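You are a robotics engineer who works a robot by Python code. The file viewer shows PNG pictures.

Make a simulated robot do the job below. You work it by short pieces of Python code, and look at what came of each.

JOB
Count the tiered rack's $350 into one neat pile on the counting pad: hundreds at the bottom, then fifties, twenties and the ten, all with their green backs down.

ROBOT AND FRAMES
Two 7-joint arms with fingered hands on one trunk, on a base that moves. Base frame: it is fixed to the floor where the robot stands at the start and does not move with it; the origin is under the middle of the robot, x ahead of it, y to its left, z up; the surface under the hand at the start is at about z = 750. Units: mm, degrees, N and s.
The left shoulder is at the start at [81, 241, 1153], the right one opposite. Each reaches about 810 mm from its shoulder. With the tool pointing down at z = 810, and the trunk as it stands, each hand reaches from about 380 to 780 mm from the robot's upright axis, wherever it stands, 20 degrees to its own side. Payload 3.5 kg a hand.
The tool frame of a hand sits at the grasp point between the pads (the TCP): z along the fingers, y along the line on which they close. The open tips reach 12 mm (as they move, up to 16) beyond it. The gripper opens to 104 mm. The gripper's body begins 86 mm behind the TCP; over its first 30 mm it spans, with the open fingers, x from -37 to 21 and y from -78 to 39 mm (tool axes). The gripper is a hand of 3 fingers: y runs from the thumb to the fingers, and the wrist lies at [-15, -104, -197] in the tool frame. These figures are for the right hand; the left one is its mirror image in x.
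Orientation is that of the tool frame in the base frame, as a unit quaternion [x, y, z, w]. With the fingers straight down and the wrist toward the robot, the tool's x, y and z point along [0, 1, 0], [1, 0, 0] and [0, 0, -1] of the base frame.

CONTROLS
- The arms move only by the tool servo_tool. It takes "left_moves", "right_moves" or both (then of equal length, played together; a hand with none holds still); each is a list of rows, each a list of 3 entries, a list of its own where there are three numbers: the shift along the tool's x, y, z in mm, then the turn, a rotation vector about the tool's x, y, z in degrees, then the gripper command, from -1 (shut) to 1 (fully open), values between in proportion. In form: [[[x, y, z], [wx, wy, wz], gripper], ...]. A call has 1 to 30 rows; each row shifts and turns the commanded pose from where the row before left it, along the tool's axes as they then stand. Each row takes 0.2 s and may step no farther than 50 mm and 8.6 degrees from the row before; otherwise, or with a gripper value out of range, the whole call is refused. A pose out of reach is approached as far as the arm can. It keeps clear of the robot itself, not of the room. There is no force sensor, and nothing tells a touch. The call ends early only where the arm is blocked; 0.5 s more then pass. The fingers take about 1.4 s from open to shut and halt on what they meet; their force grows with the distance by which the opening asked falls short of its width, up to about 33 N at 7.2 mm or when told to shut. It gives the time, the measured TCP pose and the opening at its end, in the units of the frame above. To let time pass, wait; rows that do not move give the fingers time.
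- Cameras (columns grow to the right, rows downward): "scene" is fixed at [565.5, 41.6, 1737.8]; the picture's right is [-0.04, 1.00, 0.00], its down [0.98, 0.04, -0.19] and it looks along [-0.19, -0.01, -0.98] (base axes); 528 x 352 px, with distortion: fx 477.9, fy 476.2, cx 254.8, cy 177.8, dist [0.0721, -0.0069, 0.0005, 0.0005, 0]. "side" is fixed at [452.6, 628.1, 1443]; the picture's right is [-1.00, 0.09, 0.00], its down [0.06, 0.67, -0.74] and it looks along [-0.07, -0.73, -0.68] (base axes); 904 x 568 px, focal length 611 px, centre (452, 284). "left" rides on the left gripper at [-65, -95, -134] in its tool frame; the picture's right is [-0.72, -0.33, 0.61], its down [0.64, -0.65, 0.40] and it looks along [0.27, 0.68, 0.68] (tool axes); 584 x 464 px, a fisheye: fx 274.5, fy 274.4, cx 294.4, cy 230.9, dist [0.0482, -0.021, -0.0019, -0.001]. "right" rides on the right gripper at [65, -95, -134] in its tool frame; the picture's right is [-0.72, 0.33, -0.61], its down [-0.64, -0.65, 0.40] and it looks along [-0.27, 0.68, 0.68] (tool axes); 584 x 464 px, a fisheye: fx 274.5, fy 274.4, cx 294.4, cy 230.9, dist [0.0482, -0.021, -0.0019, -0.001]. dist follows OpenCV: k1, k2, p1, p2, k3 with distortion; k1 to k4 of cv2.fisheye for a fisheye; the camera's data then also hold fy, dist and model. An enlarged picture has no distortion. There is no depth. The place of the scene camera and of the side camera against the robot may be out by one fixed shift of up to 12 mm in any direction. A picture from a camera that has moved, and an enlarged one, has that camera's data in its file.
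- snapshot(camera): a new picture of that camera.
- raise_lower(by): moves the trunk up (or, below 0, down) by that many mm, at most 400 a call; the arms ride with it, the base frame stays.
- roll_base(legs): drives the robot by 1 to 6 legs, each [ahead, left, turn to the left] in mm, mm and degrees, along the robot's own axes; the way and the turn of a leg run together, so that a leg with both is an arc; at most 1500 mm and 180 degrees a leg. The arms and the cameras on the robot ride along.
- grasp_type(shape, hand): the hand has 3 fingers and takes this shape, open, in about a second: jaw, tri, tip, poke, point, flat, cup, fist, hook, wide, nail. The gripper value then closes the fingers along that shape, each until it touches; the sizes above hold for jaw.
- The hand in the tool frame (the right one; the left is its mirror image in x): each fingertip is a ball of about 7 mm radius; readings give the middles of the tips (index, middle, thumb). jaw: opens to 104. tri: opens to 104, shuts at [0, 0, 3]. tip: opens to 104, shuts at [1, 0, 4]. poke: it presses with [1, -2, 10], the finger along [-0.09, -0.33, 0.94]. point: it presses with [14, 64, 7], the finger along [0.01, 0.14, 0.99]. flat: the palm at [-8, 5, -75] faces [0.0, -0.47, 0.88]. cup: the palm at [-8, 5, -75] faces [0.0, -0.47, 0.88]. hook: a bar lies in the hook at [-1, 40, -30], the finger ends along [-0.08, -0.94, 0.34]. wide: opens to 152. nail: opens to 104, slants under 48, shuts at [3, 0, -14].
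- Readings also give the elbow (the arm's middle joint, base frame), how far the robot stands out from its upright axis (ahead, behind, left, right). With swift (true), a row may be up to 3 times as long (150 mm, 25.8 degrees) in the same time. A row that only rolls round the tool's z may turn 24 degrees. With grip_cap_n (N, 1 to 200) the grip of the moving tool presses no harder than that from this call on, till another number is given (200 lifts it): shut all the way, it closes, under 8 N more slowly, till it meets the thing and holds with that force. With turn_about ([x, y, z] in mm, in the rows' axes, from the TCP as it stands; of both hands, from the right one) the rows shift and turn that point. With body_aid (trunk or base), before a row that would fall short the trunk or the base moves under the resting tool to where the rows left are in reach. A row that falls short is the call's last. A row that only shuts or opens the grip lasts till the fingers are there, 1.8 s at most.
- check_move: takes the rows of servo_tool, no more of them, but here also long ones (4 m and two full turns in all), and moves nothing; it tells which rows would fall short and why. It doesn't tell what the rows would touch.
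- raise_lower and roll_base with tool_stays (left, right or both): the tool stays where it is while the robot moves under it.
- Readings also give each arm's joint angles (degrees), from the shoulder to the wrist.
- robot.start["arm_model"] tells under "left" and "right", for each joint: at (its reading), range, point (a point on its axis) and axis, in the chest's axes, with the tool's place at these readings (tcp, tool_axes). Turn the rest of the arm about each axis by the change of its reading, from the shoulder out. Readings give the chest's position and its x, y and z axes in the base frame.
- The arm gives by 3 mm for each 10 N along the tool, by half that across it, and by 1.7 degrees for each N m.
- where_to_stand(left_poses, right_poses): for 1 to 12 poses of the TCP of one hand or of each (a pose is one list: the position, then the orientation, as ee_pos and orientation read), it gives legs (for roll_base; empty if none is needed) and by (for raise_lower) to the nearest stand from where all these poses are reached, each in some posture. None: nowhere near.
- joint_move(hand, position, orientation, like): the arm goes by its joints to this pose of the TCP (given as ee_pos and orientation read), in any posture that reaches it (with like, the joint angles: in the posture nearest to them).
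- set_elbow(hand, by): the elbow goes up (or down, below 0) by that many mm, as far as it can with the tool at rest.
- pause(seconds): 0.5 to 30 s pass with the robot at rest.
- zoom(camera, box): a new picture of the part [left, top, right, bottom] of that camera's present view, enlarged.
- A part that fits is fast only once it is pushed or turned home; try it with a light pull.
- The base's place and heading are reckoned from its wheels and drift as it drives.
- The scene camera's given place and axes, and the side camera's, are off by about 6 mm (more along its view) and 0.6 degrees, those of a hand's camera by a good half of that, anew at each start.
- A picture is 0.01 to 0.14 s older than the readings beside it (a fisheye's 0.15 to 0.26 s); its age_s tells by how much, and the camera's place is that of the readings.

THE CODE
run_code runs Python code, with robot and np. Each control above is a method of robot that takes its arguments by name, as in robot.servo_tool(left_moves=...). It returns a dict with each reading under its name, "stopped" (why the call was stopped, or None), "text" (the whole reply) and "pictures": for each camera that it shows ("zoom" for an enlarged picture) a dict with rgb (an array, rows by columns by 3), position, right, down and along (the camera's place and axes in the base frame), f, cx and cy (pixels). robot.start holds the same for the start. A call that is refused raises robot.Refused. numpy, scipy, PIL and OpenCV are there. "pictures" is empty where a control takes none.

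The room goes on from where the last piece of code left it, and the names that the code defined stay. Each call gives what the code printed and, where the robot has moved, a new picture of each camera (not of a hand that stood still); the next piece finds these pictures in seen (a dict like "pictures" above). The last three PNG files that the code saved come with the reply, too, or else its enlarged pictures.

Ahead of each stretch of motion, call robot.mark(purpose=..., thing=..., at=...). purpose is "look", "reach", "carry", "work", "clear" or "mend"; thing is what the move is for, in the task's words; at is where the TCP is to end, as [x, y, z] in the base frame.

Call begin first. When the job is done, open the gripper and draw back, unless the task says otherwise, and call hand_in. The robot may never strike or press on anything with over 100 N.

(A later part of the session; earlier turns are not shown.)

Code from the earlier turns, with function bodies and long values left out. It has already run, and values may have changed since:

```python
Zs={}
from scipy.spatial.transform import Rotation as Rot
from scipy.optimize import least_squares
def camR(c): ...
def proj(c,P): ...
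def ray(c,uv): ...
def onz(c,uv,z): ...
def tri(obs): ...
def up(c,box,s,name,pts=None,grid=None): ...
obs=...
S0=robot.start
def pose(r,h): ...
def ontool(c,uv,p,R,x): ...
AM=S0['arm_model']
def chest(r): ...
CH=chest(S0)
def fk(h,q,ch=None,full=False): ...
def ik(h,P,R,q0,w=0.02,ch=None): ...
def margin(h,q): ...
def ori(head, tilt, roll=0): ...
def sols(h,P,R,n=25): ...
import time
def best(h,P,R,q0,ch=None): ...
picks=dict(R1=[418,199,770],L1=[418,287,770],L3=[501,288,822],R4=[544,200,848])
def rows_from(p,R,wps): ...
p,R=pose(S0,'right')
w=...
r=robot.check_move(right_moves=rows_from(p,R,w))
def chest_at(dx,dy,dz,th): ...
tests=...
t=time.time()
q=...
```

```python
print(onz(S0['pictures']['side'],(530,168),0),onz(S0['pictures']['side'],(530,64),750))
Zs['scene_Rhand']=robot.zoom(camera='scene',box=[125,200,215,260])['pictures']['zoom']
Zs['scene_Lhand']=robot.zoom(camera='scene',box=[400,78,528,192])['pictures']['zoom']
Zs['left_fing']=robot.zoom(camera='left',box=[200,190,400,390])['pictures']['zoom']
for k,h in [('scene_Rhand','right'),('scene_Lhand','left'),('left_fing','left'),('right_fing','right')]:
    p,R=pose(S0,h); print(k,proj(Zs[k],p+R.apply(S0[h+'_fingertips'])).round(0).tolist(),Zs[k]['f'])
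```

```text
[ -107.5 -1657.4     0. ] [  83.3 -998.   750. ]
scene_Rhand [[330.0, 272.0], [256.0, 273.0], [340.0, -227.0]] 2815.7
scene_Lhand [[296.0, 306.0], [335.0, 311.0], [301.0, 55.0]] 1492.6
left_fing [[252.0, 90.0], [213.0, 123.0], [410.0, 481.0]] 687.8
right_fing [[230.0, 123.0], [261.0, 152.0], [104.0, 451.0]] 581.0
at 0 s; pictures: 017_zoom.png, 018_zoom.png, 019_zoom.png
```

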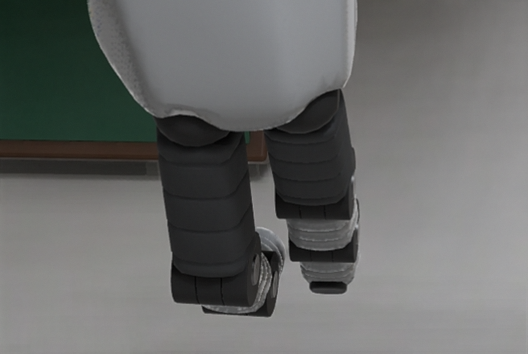

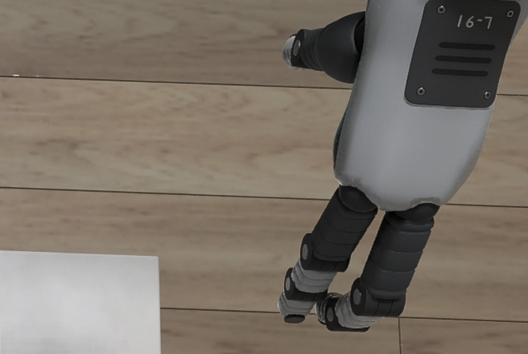

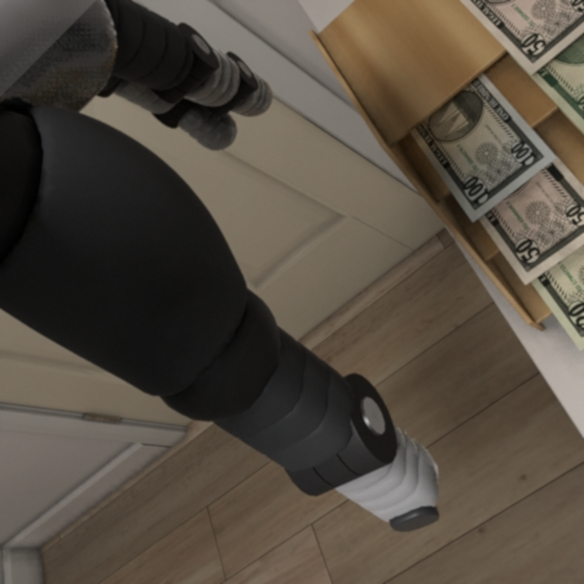

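```python
robot.mark(purpose='reach',thing='face-up hundred in the rack',at=[500,288,822])
r=robot.roll_base(legs=[[-130,-150,0]]); print(r['text'])
r=robot.grasp_type(shape='tip',hand='left'); print(r['text'])
LAST=r
CH=chest(r)
q0=np.array(r['left_joint angles'])
for P in ([420,288,960],[400,270,980]):
    q1,e=best('left',np.array(P,float),ori(0,25),np.array([70,45,-100,110,-130,60,70.]))
    print(P,q1.round(0),e)
    for s in np.linspace(0,1,9):
        pp,RR,pts=fk('left',q0+(q1-q0)*s,full=True); print('   ',pp.round(0),pts[3].round(0),pts[5].round(0))
```

```text
time: 1.9
left_ee_pos: [242.6, 164.3, 1090.3]
left_orientation: [0.707, 0.708, 0.0, 0.0]
left_finger_gap: 103.6
left_shape: jaw
left_fingertips: [[-6.0, 58.3, 3.2], [11.3, 59.4, 3.8], [-0.8, -58.5, 1.8]]
left_joint angles: [60.1, 70.2, -6.1, 141.5, 83.7, -109.8, 53.8]
left_elbow: [49.3, 373.2, 1107.4]
right_ee_pos: [352.9, -213.4, 1092.7]
right_orientation: [0.707, 0.708, 0.001, 0.0]
right_finger_gap: 103.5
right_shape: jaw
right_fingertips: [[6.4, 58.1, 3.2], [-10.7, 58.9, 4.1], [0.5, -58.1, 1.7]]
right_joint angles: [105.0, 24.2, -68.0, 113.9, -114.3, 107.6, -99.7]
right_elbow: [235.8, -488.8, 1189.4]
trunk travel left (down, up): [-250.0, 504.0]
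robot x, y, heading: [-129.2, -149.5, 0.1]
stands out: [558.0, 240.0, 598.0, 406.0]
chest position: [-68.4, -149.9, 1156.0]
chest axes: [[0.9853, 0.0023, -0.1706], [-0.0022, 1.0, 0.0004], [0.1706, 0.0, 0.9853]]
time: 2.8
left_ee_pos: [242.5, 164.3, 1090.0]
left_orientation: [0.707, 0.708, 0.0, 0.0]
left_finger_gap: 103.1
left_shape: tip
left_fingertips: [[-0.8, 58.2, 3.3], [8.4, -4.7, -45.1], [-0.8, -58.5, 1.8]]
left_joint angles: [60.1, 70.2, -6.1, 141.5, 83.7, -109.8, 53.8]
left_elbow: [49.3, 373.2, 1107.4]
right_ee_pos: [352.8, -213.4, 1092.6]
right_orientation: [0.707, 0.708, 0.001, 0.0]
right_finger_gap: 103.5
right_shape: jaw
right_fingertips: [[6.4, 58.1, 3.2], [-10.7, 58.9, 4.1], [0.5, -58.1, 1.7]]
right_joint angles: [105.0, 24.2, -68.1, 113.9, -114.3, 107.6, -99.7]
right_elbow: [239.2, -491.3, 1189.1]
trunk travel left (down, up): [-250.0, 504.0]
robot x, y, heading: [-129.5, -149.9, 0.1]
stands out: [558.0, 240.0, 598.0, 405.0]
chest position: [-68.5, -149.9, 1155.9]
chest axes: [[0.9853, 0.0023, -0.1709], [-0.0023, 1.0, 0.0], [0.1709, 0.0004, 0.9853]]
[420, 288, 960] [-27. 110.  23. 110. -97.  47.  37.] 3.880696247315653e-05
    [ 242.  164. 1091.] [  49.  374. 1107.] [ 137.  179. 1288.]
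    [ 329.  202. 1127.] [  22.  382. 1110.] [ 159.  200. 1273.]
    [ 387.  254. 1181.] [  -0.  388. 1121.] [ 179.  221. 1256.]
    [ 416.  277. 1237.] [ -16.  391. 1138.] [ 196.  239. 1240.]
    [ 433.  256. 1262.] [ -22.  392. 1159.] [ 213.  254. 1223.]
    [ 445.  211. 1231.] [ -20.  391. 1182.] [ 230.  266. 1206.]
    [ 448.  185. 1144.] [  -8.  387. 1202.] [ 247.  273. 1187.]
    [ 438.  211. 1037.] [  12.  380. 1217.] [ 266.  275. 1165.]
    [420. 288. 960.] [  38.  371. 1226.] [ 285.  273. 1138.]
[400, 270, 980] [ -22.  106.   24.  116. -100.   54.   41.] 0.0001414890620395526
    [ 242.  164. 1091.] [  49.  374. 1107.] [ 137.  179. 1288.]
    [ 330.  195. 1133.] [  24.  381. 1109.] [ 155.  197. 1274.]
    [ 385.  236. 1197.] [   3.  387. 1118.] [ 172.  214. 1259.]
    [ 409.  247. 1257.] [ -13.  391. 1132.] [ 187.  229. 1245.]
    [ 417.  216. 1282.] [ -21.  392. 1151.] [ 201.  242. 1230.]
    [ 421.  167. 1246.] [ -22.  392. 1171.] [ 216.  251. 1215.]
    [ 421.  145. 1155.] [ -14.  389. 1190.] [ 232.  256. 1199.]
    [ 413.  182. 1049.] [   0.  385. 1206.] [ 248.  258. 1180.]
    [400. 270. 980.] [  21.  378. 1218.] [ 265.  255. 1158.]
at 3 s; pictures: scene, right, left, side
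```

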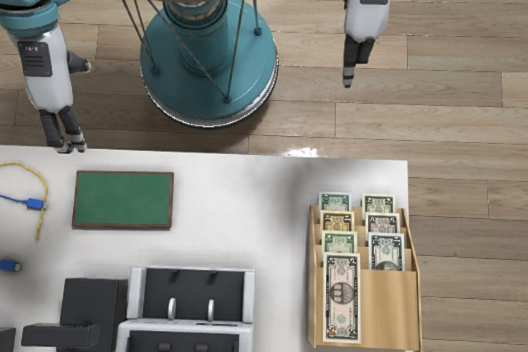

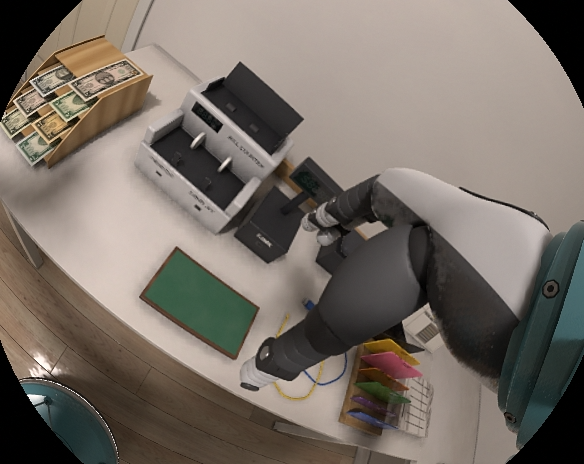

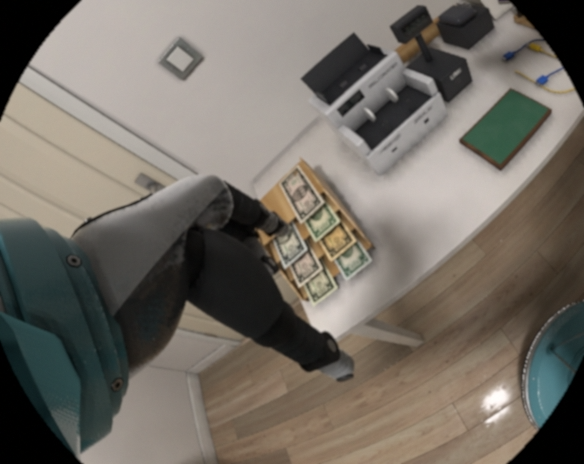

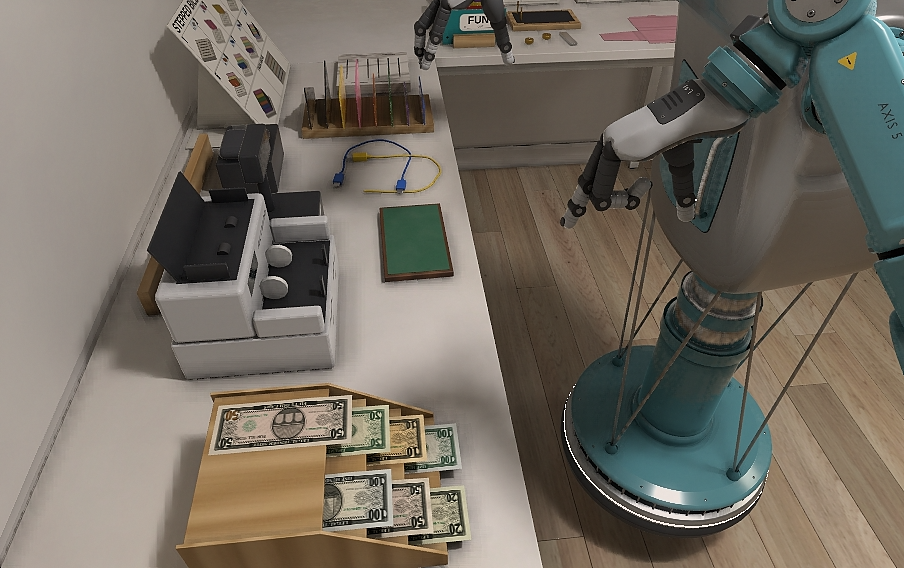

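```python
S1=r
Zs['side_L1']=robot.zoom(camera='side',box=[540,100,760,238])['pictures']['zoom']
Zs['scene_pad1']=robot.zoom(camera='scene',box=[62,158,186,241])['pictures']['zoom']
Zs['scene_L1']=robot.zoom(camera='scene',box=[300,5,432,93])['pictures']['zoom']
for k in ['side_L1','scene_L1']:
    p,R=pose(S1,'left'); print(k,proj(Zs[k],p+R.apply(S1['left_fingertips'])).round(0).tolist(),Zs[k]['f'])
```

```text
side_L1 [[95.0, 503.0], [410.0, 336.0], [576.0, 470.0]] 2509.7
scene_L1 [[194.0, 318.0], [250.0, 89.0], [197.0, 15.0]] 1930.8
at 3 s; pictures: 023_zoom.png, 024_zoom.png, 025_zoom.png
```

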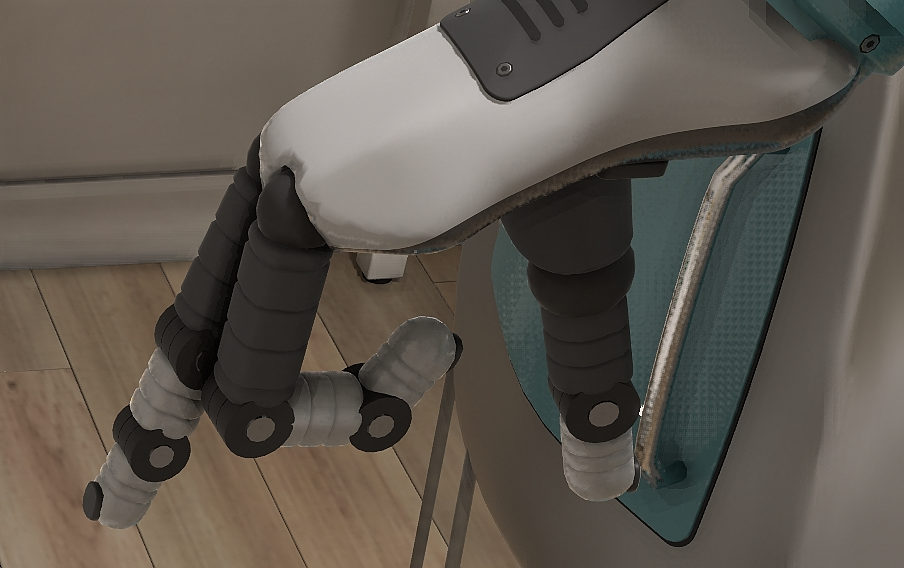

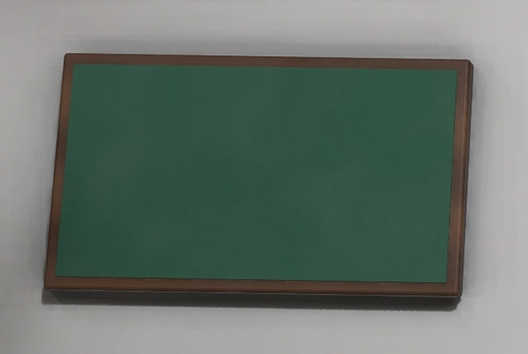

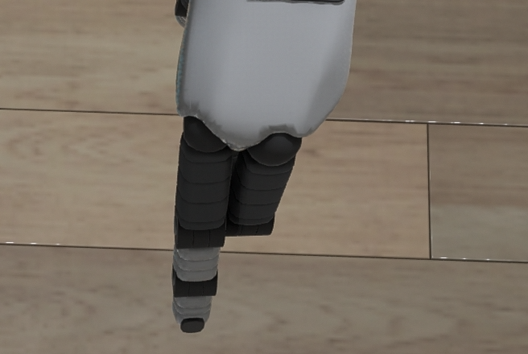

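```python
p,R=pose(S1,'left'); c=Zs['side_L1']; sh=np.array([22,3])
for n,uv,x in [('midPIP',(260,429),24),('midDIP',(380,427),18),('idxDIP',(161,457),7),('idxPIP',(200,362),4),('thIP',(603,414),8)]:
    print(n,ontool(c,np.array(uv)-sh,p,R,x))
P=np.array([410,288,935.]); Q=ori(0,15)
q1,e=ik('left',P,Q,np.array([45,85,-50,110,-115,55,50.]),w=0.02); print(q1.round(0),e,fk('left',q1,full=True)[2][3])
robot.mark(purpose='reach',thing='face-up hundred in the rack',at=[500,288,840])
r=robot.joint_move(hand='left',position=P.tolist(),orientation=Q.as_quat().tolist(),like=q1.tolist()); print(r['text']); LAST=r
```

```text
midPIP [ 24.   36.8 -34.6]
midDIP [ 18.    6.9 -28.9]
idxDIP [  7.   52.2 -16. ]
idxPIP [  4.   45.8 -39.3]
thIP [  8.  -50.2 -21.8]
[  48.   85.  -48.  117. -122.   51.   40.] 0.0014809322323192987 [  -5.1  389.3 1125.9]
time: 7.9
left_ee_pos: [408.7, 288.2, 933.6]
left_orientation: [-0.559, 0.563, -0.431, 0.43]
left_finger_gap: 104.0
left_shape: tip
left_fingertips: [[-0.7, 58.1, 2.0], [9.1, -3.9, -46.6], [0.3, -60.6, 2.1]]
left_joint angles: [45.8, 85.1, -46.3, 117.2, -122.2, 51.4, 40.4]
left_elbow: [-3.7, 389.9, 1126.2]
right_ee_pos: [352.8, -213.4, 1092.6]
right_orientation: [0.707, 0.708, 0.001, 0.0]
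right_finger_gap: 103.5
right_shape: jaw
right_fingertips: [[6.4, 58.1, 3.2], [-10.7, 58.9, 4.1], [0.5, -58.1, 1.7]]
right_joint angles: [105.2, 24.1, -68.0, 113.9, -114.2, 107.7, -99.7]
right_elbow: [239.2, -491.3, 1189.1]
trunk travel left (down, up): [-250.0, 504.0]
robot x, y, heading: [-129.5, -149.9, 0.1]
stands out: [565.0, 240.0, 605.0, 405.0]
chest position: [-67.3, -149.8, 1154.2]
chest axes: [[0.9851, 0.0023, -0.1718], [-0.0023, 1.0, 0.0], [0.1718, 0.0004, 0.9851]]
at 8 s; pictures: scene, left, side
```

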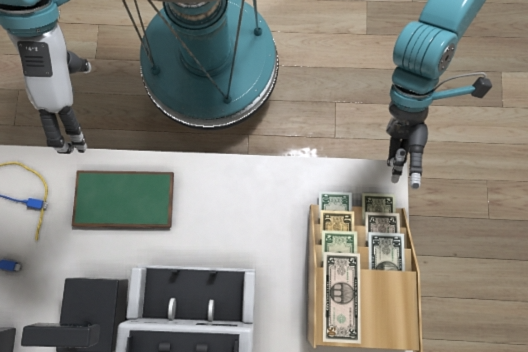

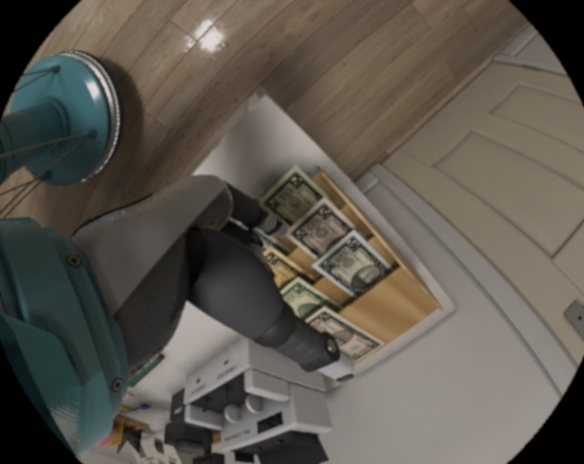

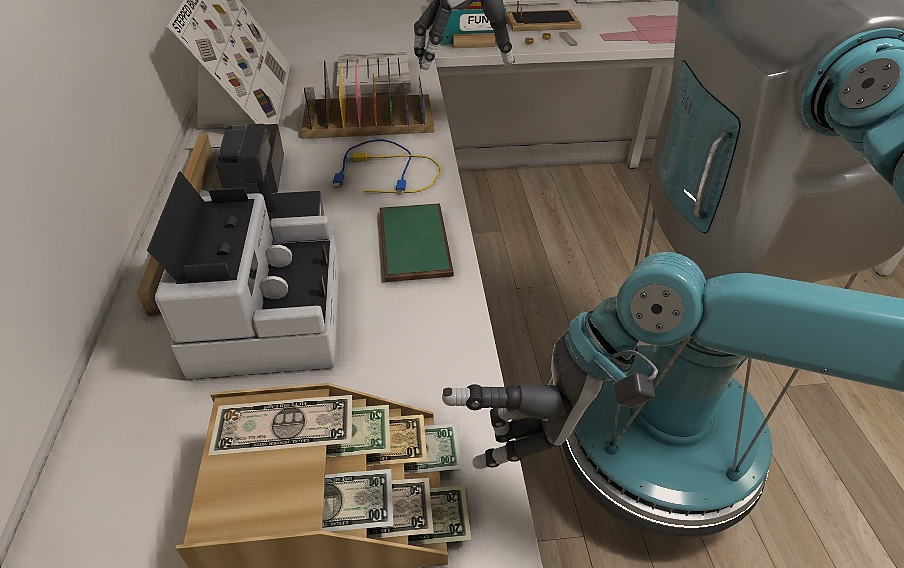

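```python
S2=r; CH=chest(r)
Zs['side_L2']=robot.zoom(camera='side',box=[400,360,600,486])['pictures']['zoom']
Zs['scene_L2']=robot.zoom(camera='scene',box=[340,125,460,205])['pictures']['zoom']
Zs['left_L2']=robot.zoom(camera='left',box=[225,150,405,390])['pictures']['zoom']
for k in ['side_L2','scene_L2','left_L2']:
    p,R=pose(S2,'left'); print(k,proj(Zs[k],p+R.apply(S2['left_fingertips'])).round(0).tolist(),Zs[k]['f'])
```

```text
side_L2 [[344.0, 460.0], [489.0, 227.0], [207.0, 160.0]] 2753.3
scene_L2 [[243.0, 242.0], [271.0, 127.0], [332.0, 268.0]] 2115.4
left_L2 [[201.0, 172.0], [116.0, 275.0], [345.0, 501.0]] 583.6
at 8 s; pictures: 028_zoom.png, 029_zoom.png, 030_zoom.png
```

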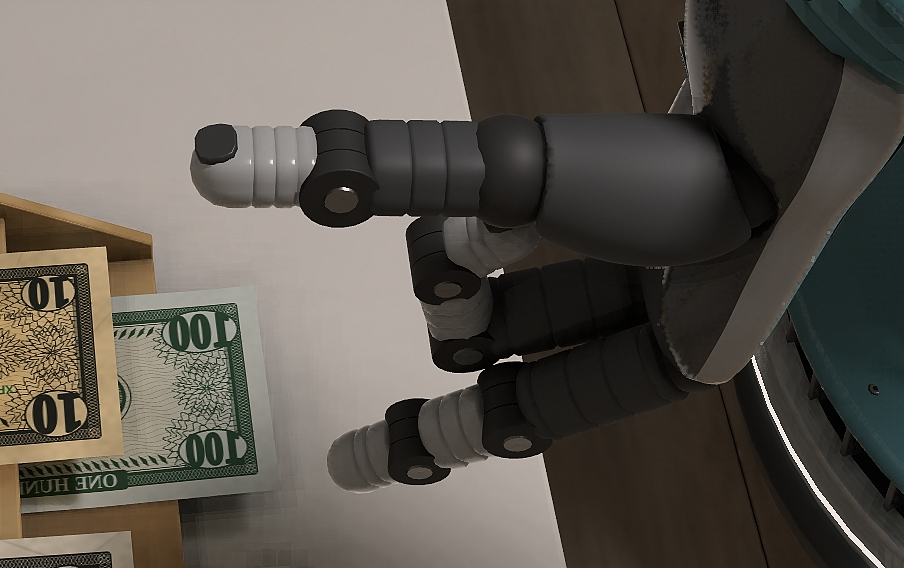

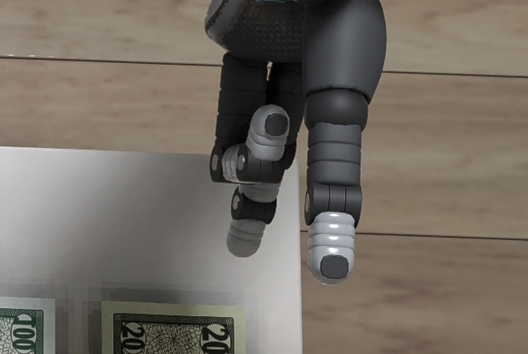

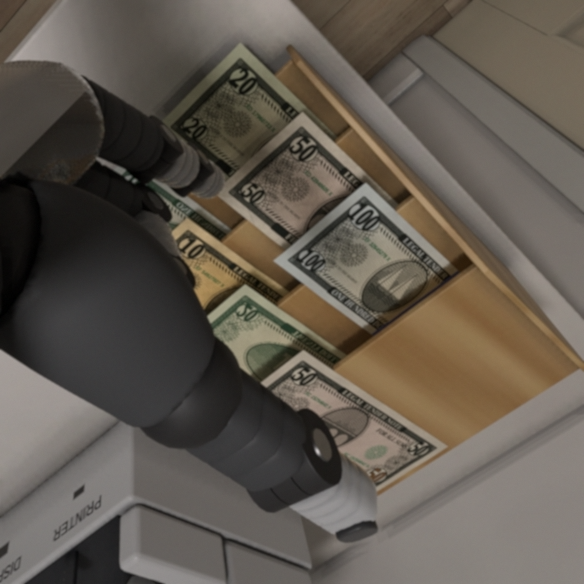

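```python
obs['left_L2']=dict(L1b=(241,42),L2b=(303,112),L2a=(218,193),L3b=(365,182),L3a=(274,261),R2b=(188,220),R3b=(245,285),R4b=(303,350),R4d=(447,447))
obs['scene_pad1']=dict(P1=(56,275),P2=(74,64),P3=(457,70),P4=(446,282))
tipobs=[ # view, state, hand, finger index, uv, sigma mm
('side_Rhand',S0,'right',0,(211,508),1),('side_Rhand',S0,'right',2,(617,478),1),
('side_Lhand',S0,'left',1,(197,505),1),('side_Lhand',S0,'left',2,(574,446),1),
('scene_Rhand',S0,'right',0,(329,264),1.5),('scene_Lhand',S0,'left',0,(294,303),1.5),('scene_Lhand',S0,'left',2,(299,51),1.5),
('left_fing',S0,'left',0,(251,96),.7),('left_fing',S0,'left',1,(214,127),.7),('left_fing',S0,'left',2,(405,489),2),
('right_fing',S0,'right',0,(238,123),.7),('right_fing',S0,'right',1,(268,155),.7),
('side_L1',S1,'left',0,(121,502),.7),('side_L1',S1,'left',1,(424,345),.7),('side_L1',S1,'left',2,(598,470),.7),('scene_L1',S1,'left',0,(192,312),1),
('side_L2',S2,'left',0,(359,460),.7),('side_L2',S2,'left',2,(230,166),.7),
('scene_L2',S2,'left',0,(244,240),.7),('scene_L2',S2,'left',1,(270,123),.7),('scene_L2',S2,'left',2,(331,262),.7),('left_L2',S2,'left',0,(206,179),.7)]
early={'left_rack','right_rack','right_pad'}
CAMS=['scene','side','left','right']
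def cor(c,name,X):
    # correction in the camera's own axes
    i=CAMS.index(name); t=X[6*i:6*i+3]; w=X[6*i+3:6*i+6]
    M=camR(c); d=dict(c); d['position']=np.array(c['position'])+M.T@t
    M2=Rot.from_rotvec(np.radians(w)).as_matrix()@M
    d['right'],d['down'],d['along']=M2; return d
def odo(P,X):  # start-frame readings -> present readings
    return Rot.from_euler('z',X[26],degrees=True).apply(P)+np.array([X[24],X[25],0])
def odo_inv(P,X): return Rot.from_euler('z',-X[26],degrees=True).apply(P-np.array([X[24],X[25],0]))
def rres(c,uv,P):
    M=camR(c); v=M@(P-c['position']); D=np.linalg.norm(v)
    u=M@ray(c,uv)[1]
    e1=np.cross([0,1,0],u); e1/=np.linalg.norm(e1); e2=np.cross(u,e1)
    return np.array([v@e1,v@e2])
def bundle(verbose=True):
    global X,PT
    names=sorted({n for o in obs.values() for n in o})
    P0=[tri([(Zs[k],o[n]) for k,o in obs.items() if n in o])[0] for n in names]
    def f(x,lab=False):
        X=x[:27]; PT=dict(zip(names,x[27:].reshape(-1,3))); r=[]; L=[]
        cc={k:cor(Zs[k],k.split('_')[0],X) for k in set(obs)|{t[0] for t in tipobs}}
        for k,o in obs.items():
            for n,uv in o.items():
                P=odo_inv(PT[n],X) if k in early else PT[n]
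                e=rres(cc[k],uv,P); r+=list(e/0.7); L.append((k,n,e.round(1)))
        for k,S,h,i,uv,s in tipobs:
            p,R=pose(S,h); P=p+R.apply(S[h+'_fingertips'][i])
            if S is S0 and k.split('_')[0] in('scene','side'): P=odo(P,X)
            e=rres(cc[k],uv,P); r+=list(e/s); L.append((k,h+str(i),e.round(1)))
        for i in range(4):
            r+=list(X[6*i:6*i+3]/(7 if i<2 else 3)); r+=list(X[6*i+3:6*i+6]/(0.5 if i<2 else 0.3))
        r+=[X[24]/2,X[25]/2,X[26]/0.2]
        for n in ['R1','R2','R3','R4','L1','L2','L3']:
            r.append((PT[n+'a'][2]-PT[n+'b'][2])/0.4); r.append((np.linalg.norm(PT[n+'a']-PT[n+'b'])-66.3)/0.5)
        for n in '123': r.append((PT['R'+n+'a'][2]-PT['L'+n+'a'][2])/0.4)
        for a,b in [('R4a','R4c'),('R4b','R4d')]: r.append((PT[a][2]-PT[b][2])/0.7); r.append((np.linalg.norm(PT[a]-PT[b])-156)/0.7)
        for n in '234': r.append((PT['P1'][2]-PT['P'+n][2])/0.3)
        return L if lab else np.array(r)
    x0=np.r_[globals().get('X',np.zeros(27)),np.ravel(P0)]
    s=least_squares(f,x0,loss='soft_l1',max_nfev=25)
    X=s.x[:27]; PT=dict(zip(names,s.x[27:].reshape(-1,3)))
    if verbose:
        print(np.round(X[:24].reshape(4,6),2).tolist(),X[24:].round(2).tolist())
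        for n in names: print(n,PT[n])
        for l in f(s.x,True):
            if np.abs(l[2]).max()>1.2: print(l)
t=time.time(); bundle(); print(time.time()-t)
```

```text
[[1.06, 3.02, -1.48, -0.0, 0.03, 0.29], [-7.07, -3.62, 1.77, 0.31, -0.26, 0.02], [-0.31, -2.05, -5.45, 0.18, 0.2, -0.02], [-1.35, -0.17, 6.64, -0.12, 0.33, -0.26]] [0.38, 0.85, 0.06]
L1a [406.8 255.1 770.4]
L1b [406.1 321.3 770.4]
L2a [449.  255.6 795.8]
L2b [448.2 321.9 795.8]
L3a [490.7 255.6 822.2]
L3b [489.8 321.9 822.1]
P1 [ 495.7 -324.2  765.5]
P2 [ 392.5 -327.6  765.5]
P3 [ 386.5 -141.2  765.5]
P4 [ 489.6 -138.   765.5]
R1a [407.5 167.1 770.5]
R1b [406.9 233.2 770.6]
R2a [449.4 167.4 795.9]
R2b [449.2 233.9 795.9]
R3a [491.8 167.7 822.3]
R3b [490.7 234.  822.3]
R4a [533.4 168.2 848.4]
R4b [532.6 234.5 848.3]
R4c [689.7 169.2 848.6]
R4d [688.8 235.3 848.5]
('left_L2', 'L2a', array([-2. ,  0.5]))
('scene_Rhand', 'right0', array([ 0.6, -1.3]))
('left_fing', 'left0', array([ 1.4, -0.5]))
('left_fing', 'left1', array([1.3, 0.1]))
('left_fing', 'left2', array([ 0.7, -2.7]))
('side_L1', 'left0', array([-1.4,  0.4]))
('side_L1', 'left1', array([ 1.8, -1.5]))
('scene_L2', 'left0', array([-1.3, -0.8]))
13.998417139053345
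at 8 s; pictures: none, as the robot has not moved
```

```python
from scipy.spatial.transform import Slerp
from scipy.ndimage import gaussian_filter1d
def G(gap): return float(np.clip(gap/52-1,-1,1))
def sample(p,R,wps,v=35,w=7,n=None,smooth=0.0,ease=True):
    """poses along a polyline through wps [(P,Q)], corners rounded by 'smooth' rows, eased at both ends"""
    Ps=[np.array(p,float)]+[np.array(a[0],float) for a in wps]; Qs=[R]+[a[1] for a in wps]
    seg=[]
    for i in range(len(wps)):
        vv=wps[i][2] if len(wps[i])>2 else v
        seg.append(max(np.linalg.norm(Ps[i+1]-Ps[i])/vv,np.degrees((Qs[i].inv()*Qs[i+1]).magnitude())/w,1e-3))
    T=np.r_[0,np.cumsum(seg)]
    tt=np.linspace(0,T[-1],400)
    PP=np.stack([np.interp(tt,T,[a[k] for a in Ps]) for k in range(3)],1)
    QQ=Slerp(T,Rot.concatenate(Qs))(tt).as_quat()
    for i in range(1,len(QQ)):
        if QQ[i]@QQ[i-1]<0: QQ[i]*=-1
    if smooth>0:
        def sm(A):
            B=np.r_[2*A[0]-A[:0:-1],A,2*A[-1]-A[-2::-1]]
            return gaussian_filter1d(B,smooth/T[-1]*399,axis=0,mode='nearest')[399:799]
        PP=sm(PP); QQ=sm(QQ)
    if n is None: n=int(np.ceil(T[-1]+(1 if ease and T[-1]>2 else 0)))
    sp=np.ones(n)
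    if ease and n>2: sp[0]=sp[-1]=0.5
    s=np.cumsum(sp)/sp.sum()*T[-1]
    return [(np.array([np.interp(x,tt,PP[:,k]) for k in range(3)]),Rot.from_quat([np.interp(x,tt,QQ[:,k]) for k in range(4)])) for x in s]
CMD={}; GRIP={'left':1.,'right':1.}
def cur(h): return CMD[h] if h in CMD else pose(LAST,h)
def mkrows(h,poses,g):
    p,R=cur(h); gs=g if hasattr(g,'__len__') else [g]*len(poses)
    return rows_from(p,R,[(P,Q,gg) for (P,Q),gg in zip(poses,gs)])
def hta(R):
    z=R.apply([0,0,1]); hd=np.degrees(np.arctan2(z[1],z[0])); tl=-np.degrees(np.arcsin(z[2]))
    return np.round([hd,tl,np.degrees((ori(hd,tl).inv()*R).as_rotvec()[2])],1)
def show(r,hs=('left','right')):
    print('t',r['time'],'stopped',r['stopped'])
    for h in hs:
        p,R=pose(r,h); print(h,p,hta(R),'gap',r[h+'_finger_gap'],r[h+'_fingertips'],np.round(r[h+'_joint angles']),'cmd',CMD[h][0] if h in CMD else None)
def play(L=None,Rr=None,gl=None,gr=None,dry=False,**kw):
    global LAST,CH
    a={}
    if L is not None: a['left_moves']=mkrows('left',L,GRIP['left'] if gl is None else gl)
    if Rr is not None: a['right_moves']=mkrows('right',Rr,GRIP['right'] if gr is None else gr)
    if dry:
        r=robot.check_move(**a); print(r['text']); return r
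    r=robot.servo_tool(**a,**kw); LAST=r; CH=chest(r)
    for h,ps in (('left',L),('right',Rr)):
        if ps is not None:
            GRIP[h]=a[h+'_moves'][-1][2]
            if r['stopped'] is None: CMD[h]=ps[-1]
            else: CMD.pop(h,None)
    show(r,[h for h,ps in (('left',L),('right',Rr)) if ps is not None])
    if r['stopped']: print(r['text'])
    return r
def Z(name,cam,box):
    Zs[name]=robot.zoom(camera=cam,box=[int(b) for b in box])['pictures']['zoom']; return Zs[name]
def zoom_at(name,cam,P,wpx):
    c=cor(S0['pictures'][cam],cam,X); u,v=proj(c,P)[0]; H,W=c['rgb'].shape[:2]; hpx=wpx*H/W
    l=np.clip(u-wpx/2,0,W-wpx); t=np.clip(v-hpx/2,0,H-hpx)
    return Z(name,cam,[l,t,l+wpx,t+hpx])
def C(name): return cor(Zs[name],name.split('_')[0],X)
def tips(r,h): p,R=pose(r,h); return p+R.apply(r[h+'_fingertips'])
CMD['left']=(np.array([410,288,935.]),ori(0,15))
ps=sample(*cur('left'),[([478,288.7,838],ori(0.5,15))],v=20)
robot.mark(purpose='reach',thing='face-up hundred in the rack',at=[504,289,838])
r=play(L=ps,gl=G(40)); S3=r
print(tips(r,'left'))
zoom_at('side_L3','side',[470,288,825],160); zoom_at('scene_L3','scene',[470,288,825],100); Z('left_L3','left',[240,190,400,350])
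for k in ['side_L3','scene_L3','left_L3']: print(k,proj(C(k),tips(r,'left')).round(0).tolist(),proj(C(k),[PT['L3a'],PT['L3b']]).round(0).tolist())
```

```text
t 9.8 stopped None
left [477.6 289.7 839.1] [ 0.4 15.1  0.1] gap 39.2 [[-0.4, 26.7, 3.7], [9.1, -3.9, -46.6], [-0.4, -27.7, 2.3]] [  46.   65.  -50.   95. -130.   47.   32.] cmd [478.  288.7 838. ]
[[474.2 290.1 812.4]
 [433.7 280.3 855. ]
 [487.  290.1 865.2]]
side_L3 [[437.0, 330.0], [637.0, 152.0], [354.0, 195.0]] [[345.0, 152.0], [358.0, 471.0]]
scene_L3 [[267.0, 195.0], [271.0, 68.0], [308.0, 218.0]] [[179.0, 233.0], [362.0, 240.0]]
left_L3 [[194.0, 229.0], [23.0, 296.0], [289.0, 445.0]] [[141.0, 383.0], [360.0, 202.0]]
at 10 s; pictures: scene, left, side, 032_zoom.png, 033_zoom.png, 034_zoom.png
```

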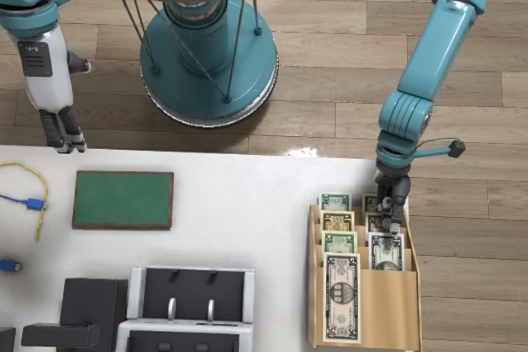

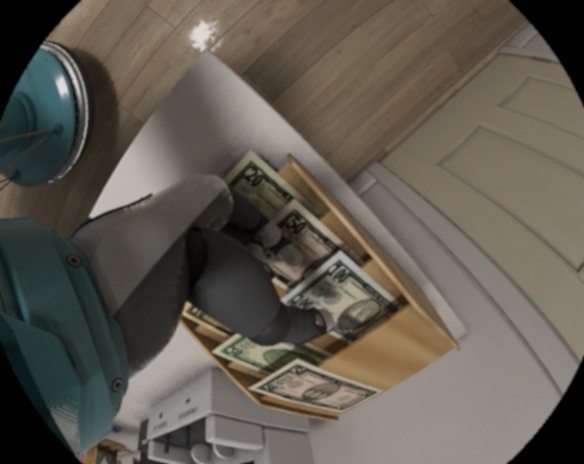

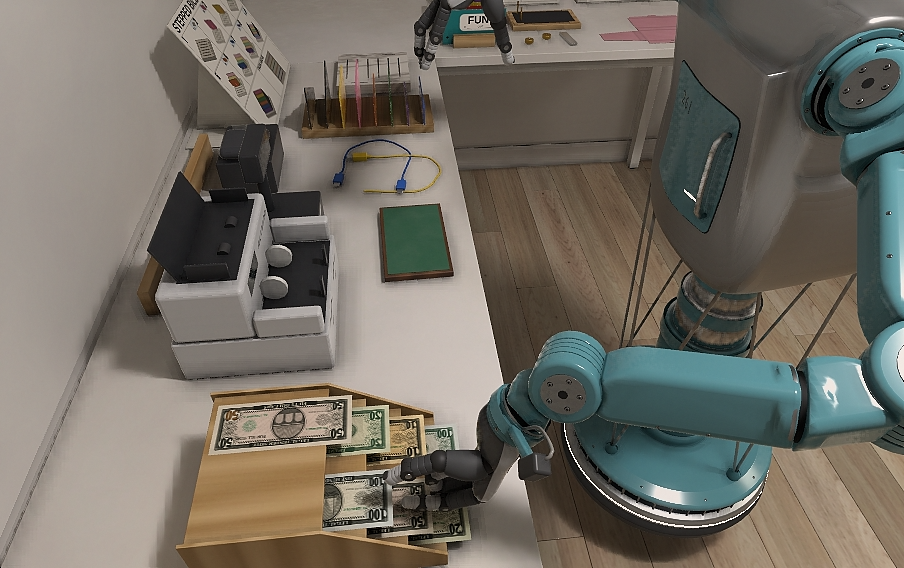

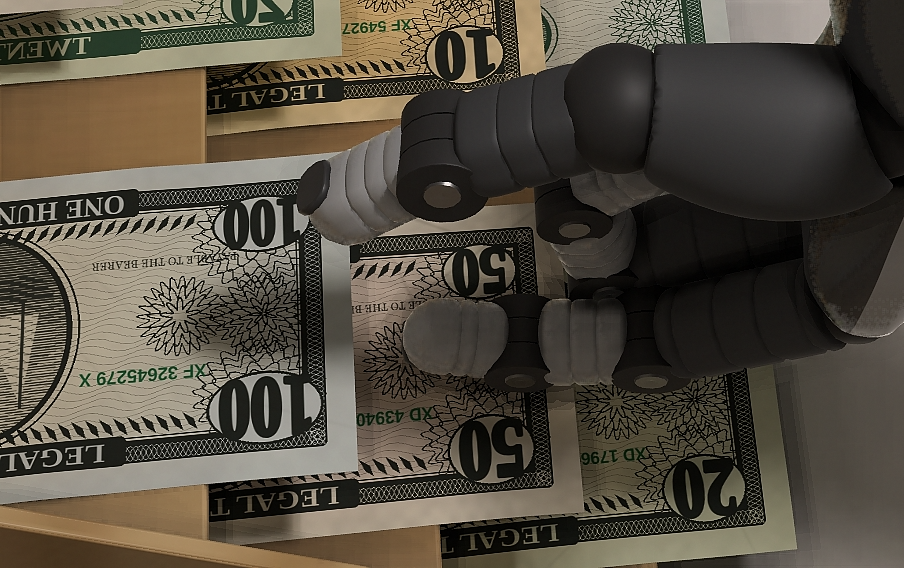

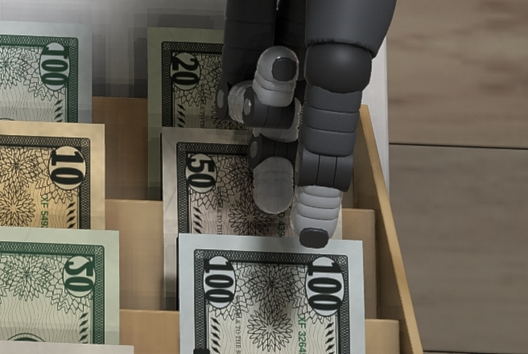

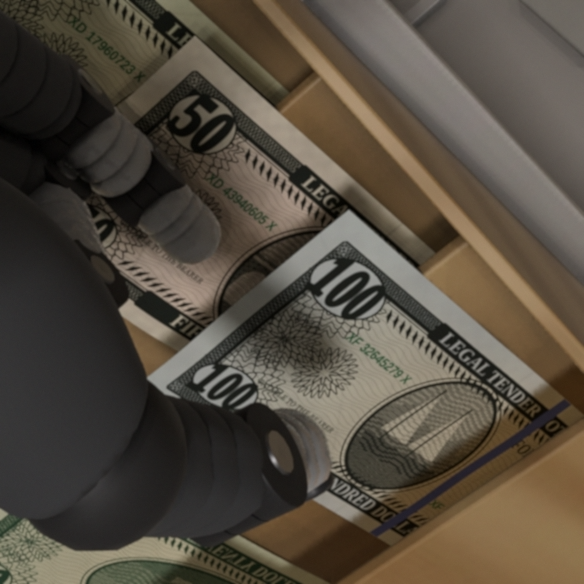

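```python
print({a:b for a,b in Zs['left_L3'].items() if a!='rgb'})
Z('left_L3b','left',[240,190,400,350])
print({a:b for a,b in Zs['left_L3b'].items() if a!='rgb'})
p,R=pose(S3,'left'); print(p+R.apply([-65,-95,-134]))
k='left_L3b'; print(proj(C(k),tips(S3,'left')).round(0).tolist(),proj(C(k),[PT[n] for n in ['L3a','L3b','L2b','L2a']]).round(0).tolist())
```

```text
{'position': array([371.3, 353.8, 967.2]), 'right': array([0.7, 0.7, 0.2]), 'down': array([ 0.6, -0.6,  0.5]), 'along': array([ 0.5, -0.3, -0.8]), 'f': 913.0, 'cx': 193.5, 'cy': 143.3, 'age_s': 0.178}
{'position': array([371.3, 353.8, 967.2]), 'right': array([0.7, 0.7, 0.2]), 'down': array([ 0.6, -0.6,  0.5]), 'along': array([ 0.5, -0.3, -0.8]), 'f': 913.0, 'cx': 193.5, 'cy': 143.3, 'age_s': 0.178}
[372.6 353.7 965.9]
[[194.0, 229.0], [23.0, 296.0], [289.0, 445.0]] [[141.0, 383.0], [360.0, 202.0], [207.0, 27.0], [3.0, 221.0]]
at 10 s; pictures: 036_zoom.png
```

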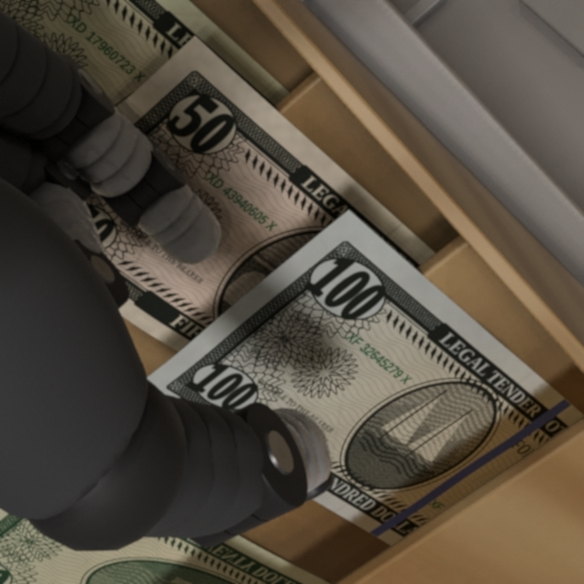

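```python
Q=ori(0.5,15)
ps=[(np.array([484,286.5,836.]),Q),(np.array([496,285,835.7]),Q),(np.array([504,284.8,835.7]),Q)]
ps+= [ps[-1],ps[-1]]
r=play(L=ps,gl=[G(40)]*4+[-1],grip_cap_n=8); S4=r
print(tips(r,'left'))
zoom_at('side_L4','side',[510,288,825],220); zoom_at('scene_L4','scene',[500,288,825],100); Z('left_L4','left',[240,190,400,350])
for k in ['side_L4','scene_L4','left_L4']: print(k,proj(C(k),tips(r,'left')).round(0).tolist(),proj(C(k),[PT['L3a'],PT['L3b']]).round(0).tolist())
```

```text
t 12.4 stopped None
left [503.2 285.  837. ] [ 0.4 15.1  0.1] gap 0.0 [[-0.8, 5.8, 5.3], [9.1, -3.9, -46.6], [-0.1, -7.4, 3.9]] [  49.   60.  -50.   88. -130.   48.   28.] cmd [504.  284.8 835.7]
[[506.8 285.8 830. ]
 [459.3 275.6 852.9]
 [508.9 285.1 843.1]]
side_L4 [[465.0, 268.0], [639.0, 172.0], [453.0, 241.0]] [[525.0, 176.0], [535.0, 407.0]]
scene_L4 [[264.0, 197.0], [252.0, 56.0], [272.0, 201.0]] [[174.0, 149.0], [357.0, 156.0]]
left_L4 [[236.0, 310.0], [25.0, 304.0], [254.0, 363.0]] [[75.0, 333.0], [308.0, 129.0]]
at 12 s; pictures: scene, left, side, 038_zoom.png, 039_zoom.png, 040_zoom.png
```

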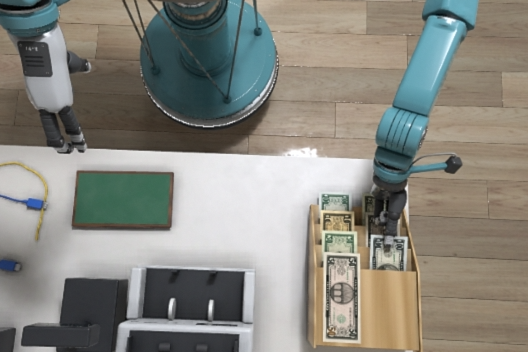

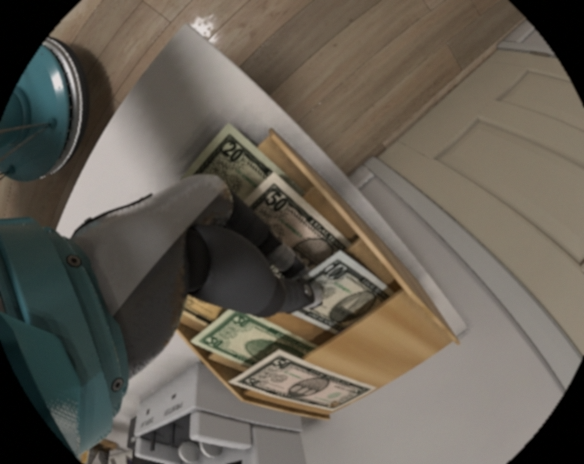

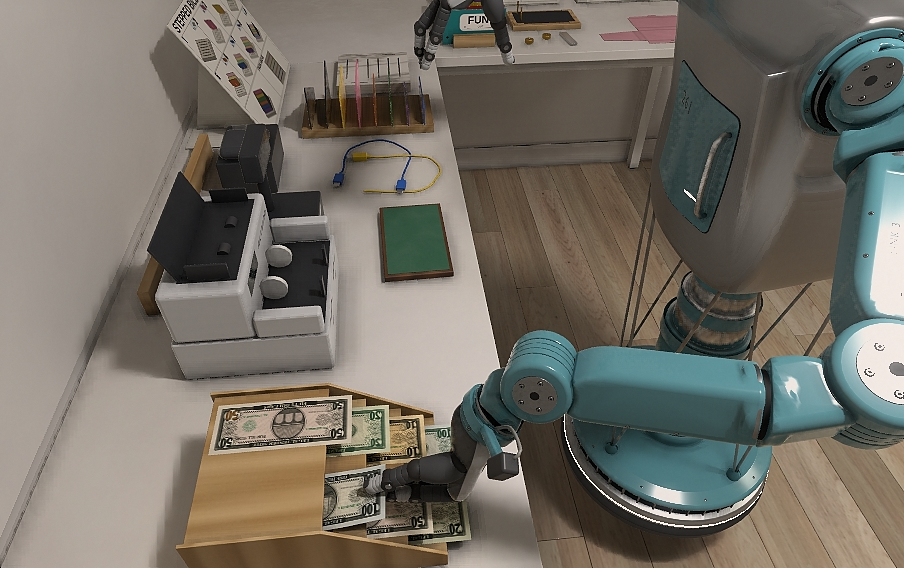

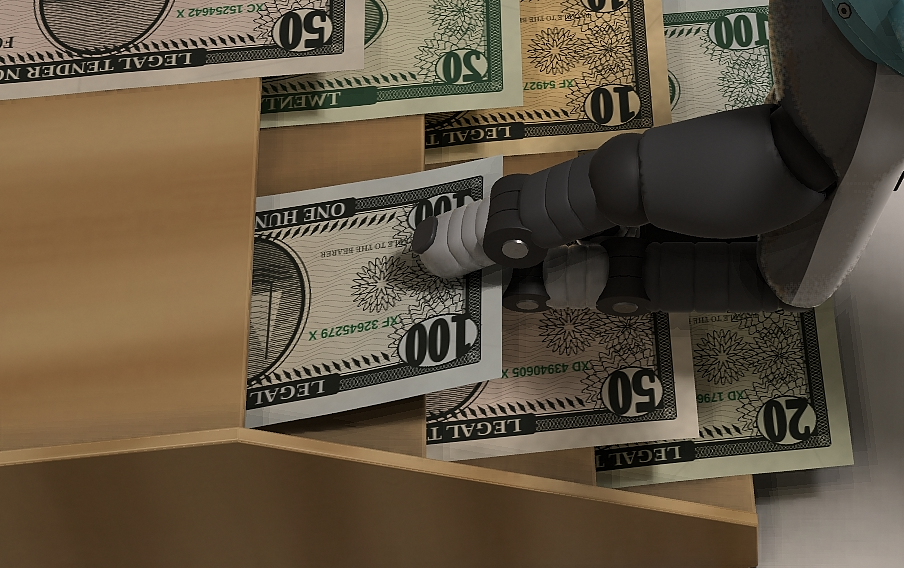

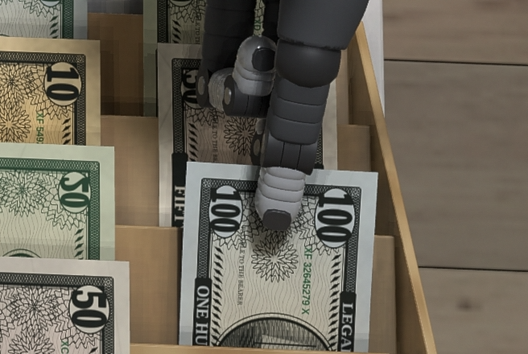

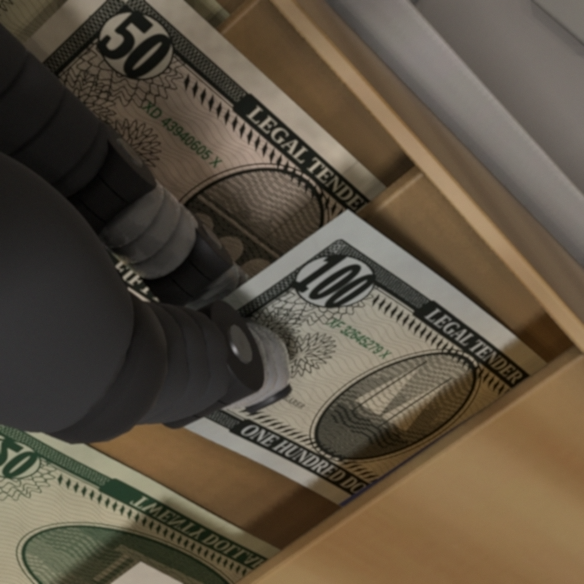

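```python
for a,b in [((503,155),(187,161)),((503,378),(378,172))]:
    print(tri([(C('side_L4'),a),(C('scene_L4'),b)]))
ps=sample(*cur('left'),[([470,285,846],Q),([420,285,876],Q),([398,278,920],ori(-3,15))],v=22,smooth=0.6)
robot.mark(purpose='carry',thing='face-up hundred to the counting pad',at=[439,-170,790])
r=play(L=ps,gl=-1); S5=r
zoom_at('side_L5','side',[470,278,890],260); zoom_at('scene_L5','scene',[470,278,890],170); Z('left_L5','left',[240,190,440,390])
for k in ['side_L5','scene_L5','left_L5']: print(k,proj(C(k),tips(r,'left')).round(0).tolist())
```

```text
(array([495.8, 257. , 836.1]), [0.030663924880245972, 0.030663924880476034])
(array([496.7, 323.1, 841.8]), [0.12258467287615218, 0.12258467287600701])
t 14.5 stopped None
left [399.1 277.7 919.8] [-3.3 14.9 -0.1] gap 0.0 [[-2.0, 5.1, 3.6], [9.6, -2.5, -59.1], [-0.1, -7.4, 3.9]] [  40.   87.  -44.  119. -123.   47.   40.] cmd [398. 278. 920.]
side_L5 [[686.0, 226.0], [890.0, 139.0], [675.0, 197.0]]
scene_L5 [[281.0, 53.0], [278.0, -60.0], [284.0, 54.0]]
left_L5 [[178.0, 221.0], [-23.0, 196.0], [190.0, 262.0]]
at 15 s; pictures: scene, left, side, 043_zoom.png, 044_zoom.png, 045_zoom.png
```

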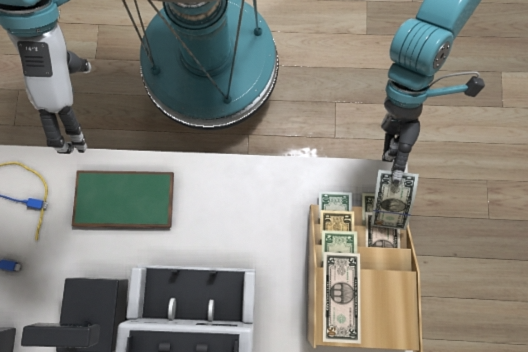

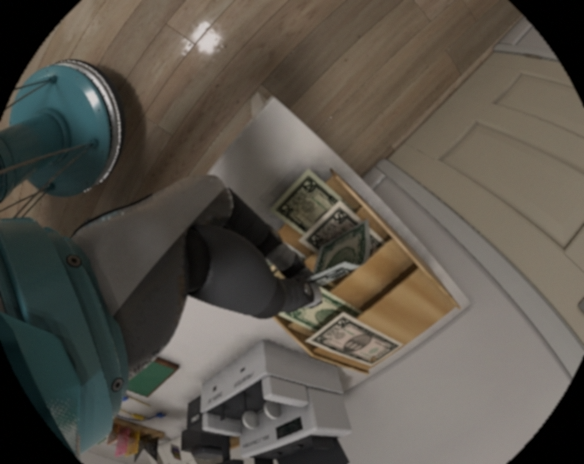

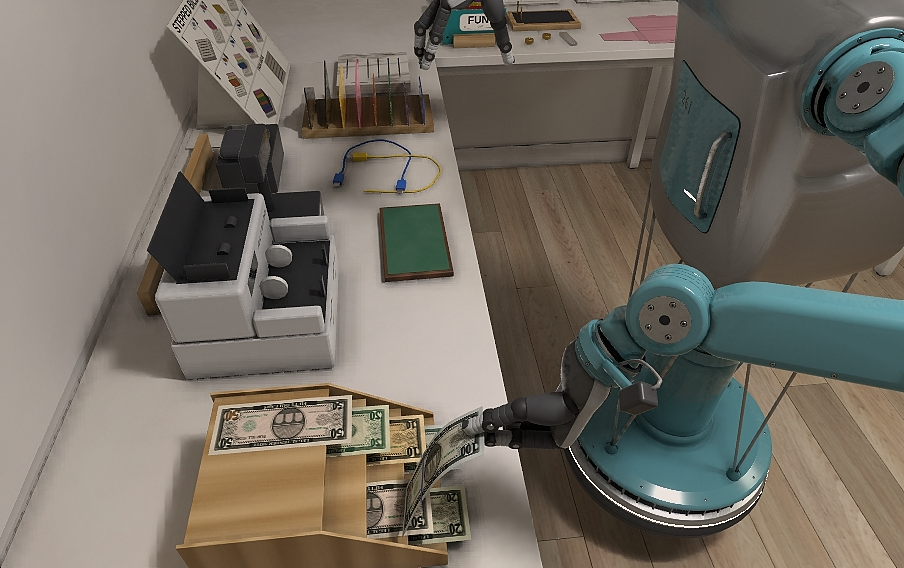

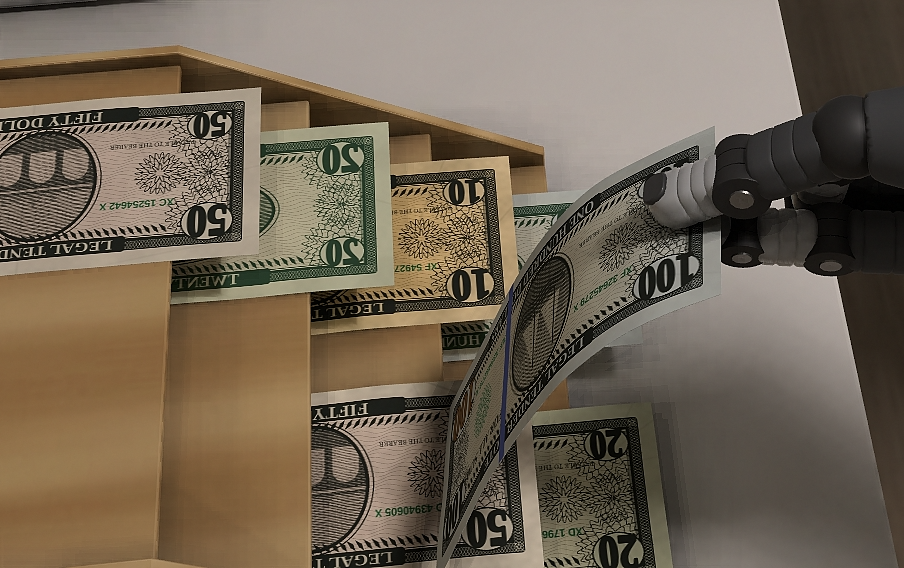

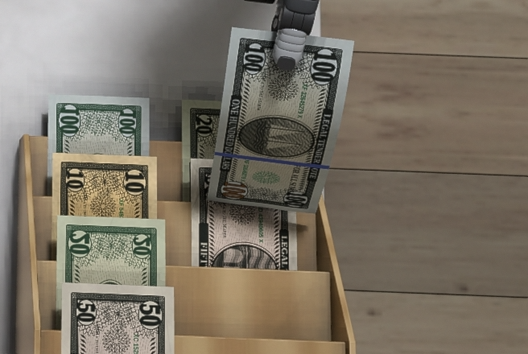

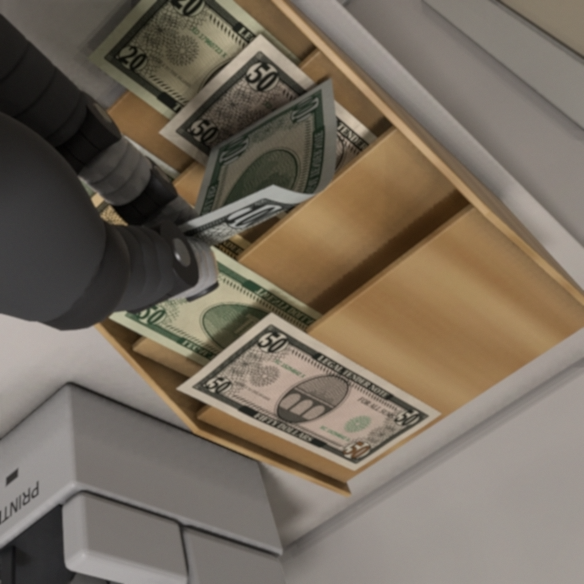

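```python
Z('side_L5b','side',[360,398,560,548])
print(Zs['side_L5b']['f'])
for a,b in [((715,127),(231,27)),((720,295),(354,41))]:
    print(tri([(C('side_L5'),a),(C('scene_L5'),b)]))
print(tri([(C('left_L5'),(331,78)),(C('scene_L5'),(316,213))]))
print(tri([(C('side_L5'),(513,290)),(C('scene_L5'),(216,153))]),tri([(C('side_L5'),(501,463)),(C('scene_L5'),(329,168))]))
print(tips(S5,'left'))
```

```text
2312.8
(array([389.2, 249.7, 919.4]), [0.022163351654857777, 0.022163351654813646])
(array([396.9, 314.3, 932.9]), [0.1598447736851802, 0.15984477368519953])
(array([480.6, 328. , 811.9]), [1.9487372615415972, 1.9487372615416987])
(array([452.1, 257.7, 852.4]), [0.06306863618347928, 0.06306863618352178]) (array([459.3, 321.5, 864.5]), [0.06369832496823112, 0.0636983249682832])
[[401.4 279.6 913.9]
 [342.2 271.4 937.4]
 [404.8 277.5 926. ]]
at 15 s; pictures: 047_zoom.png
```

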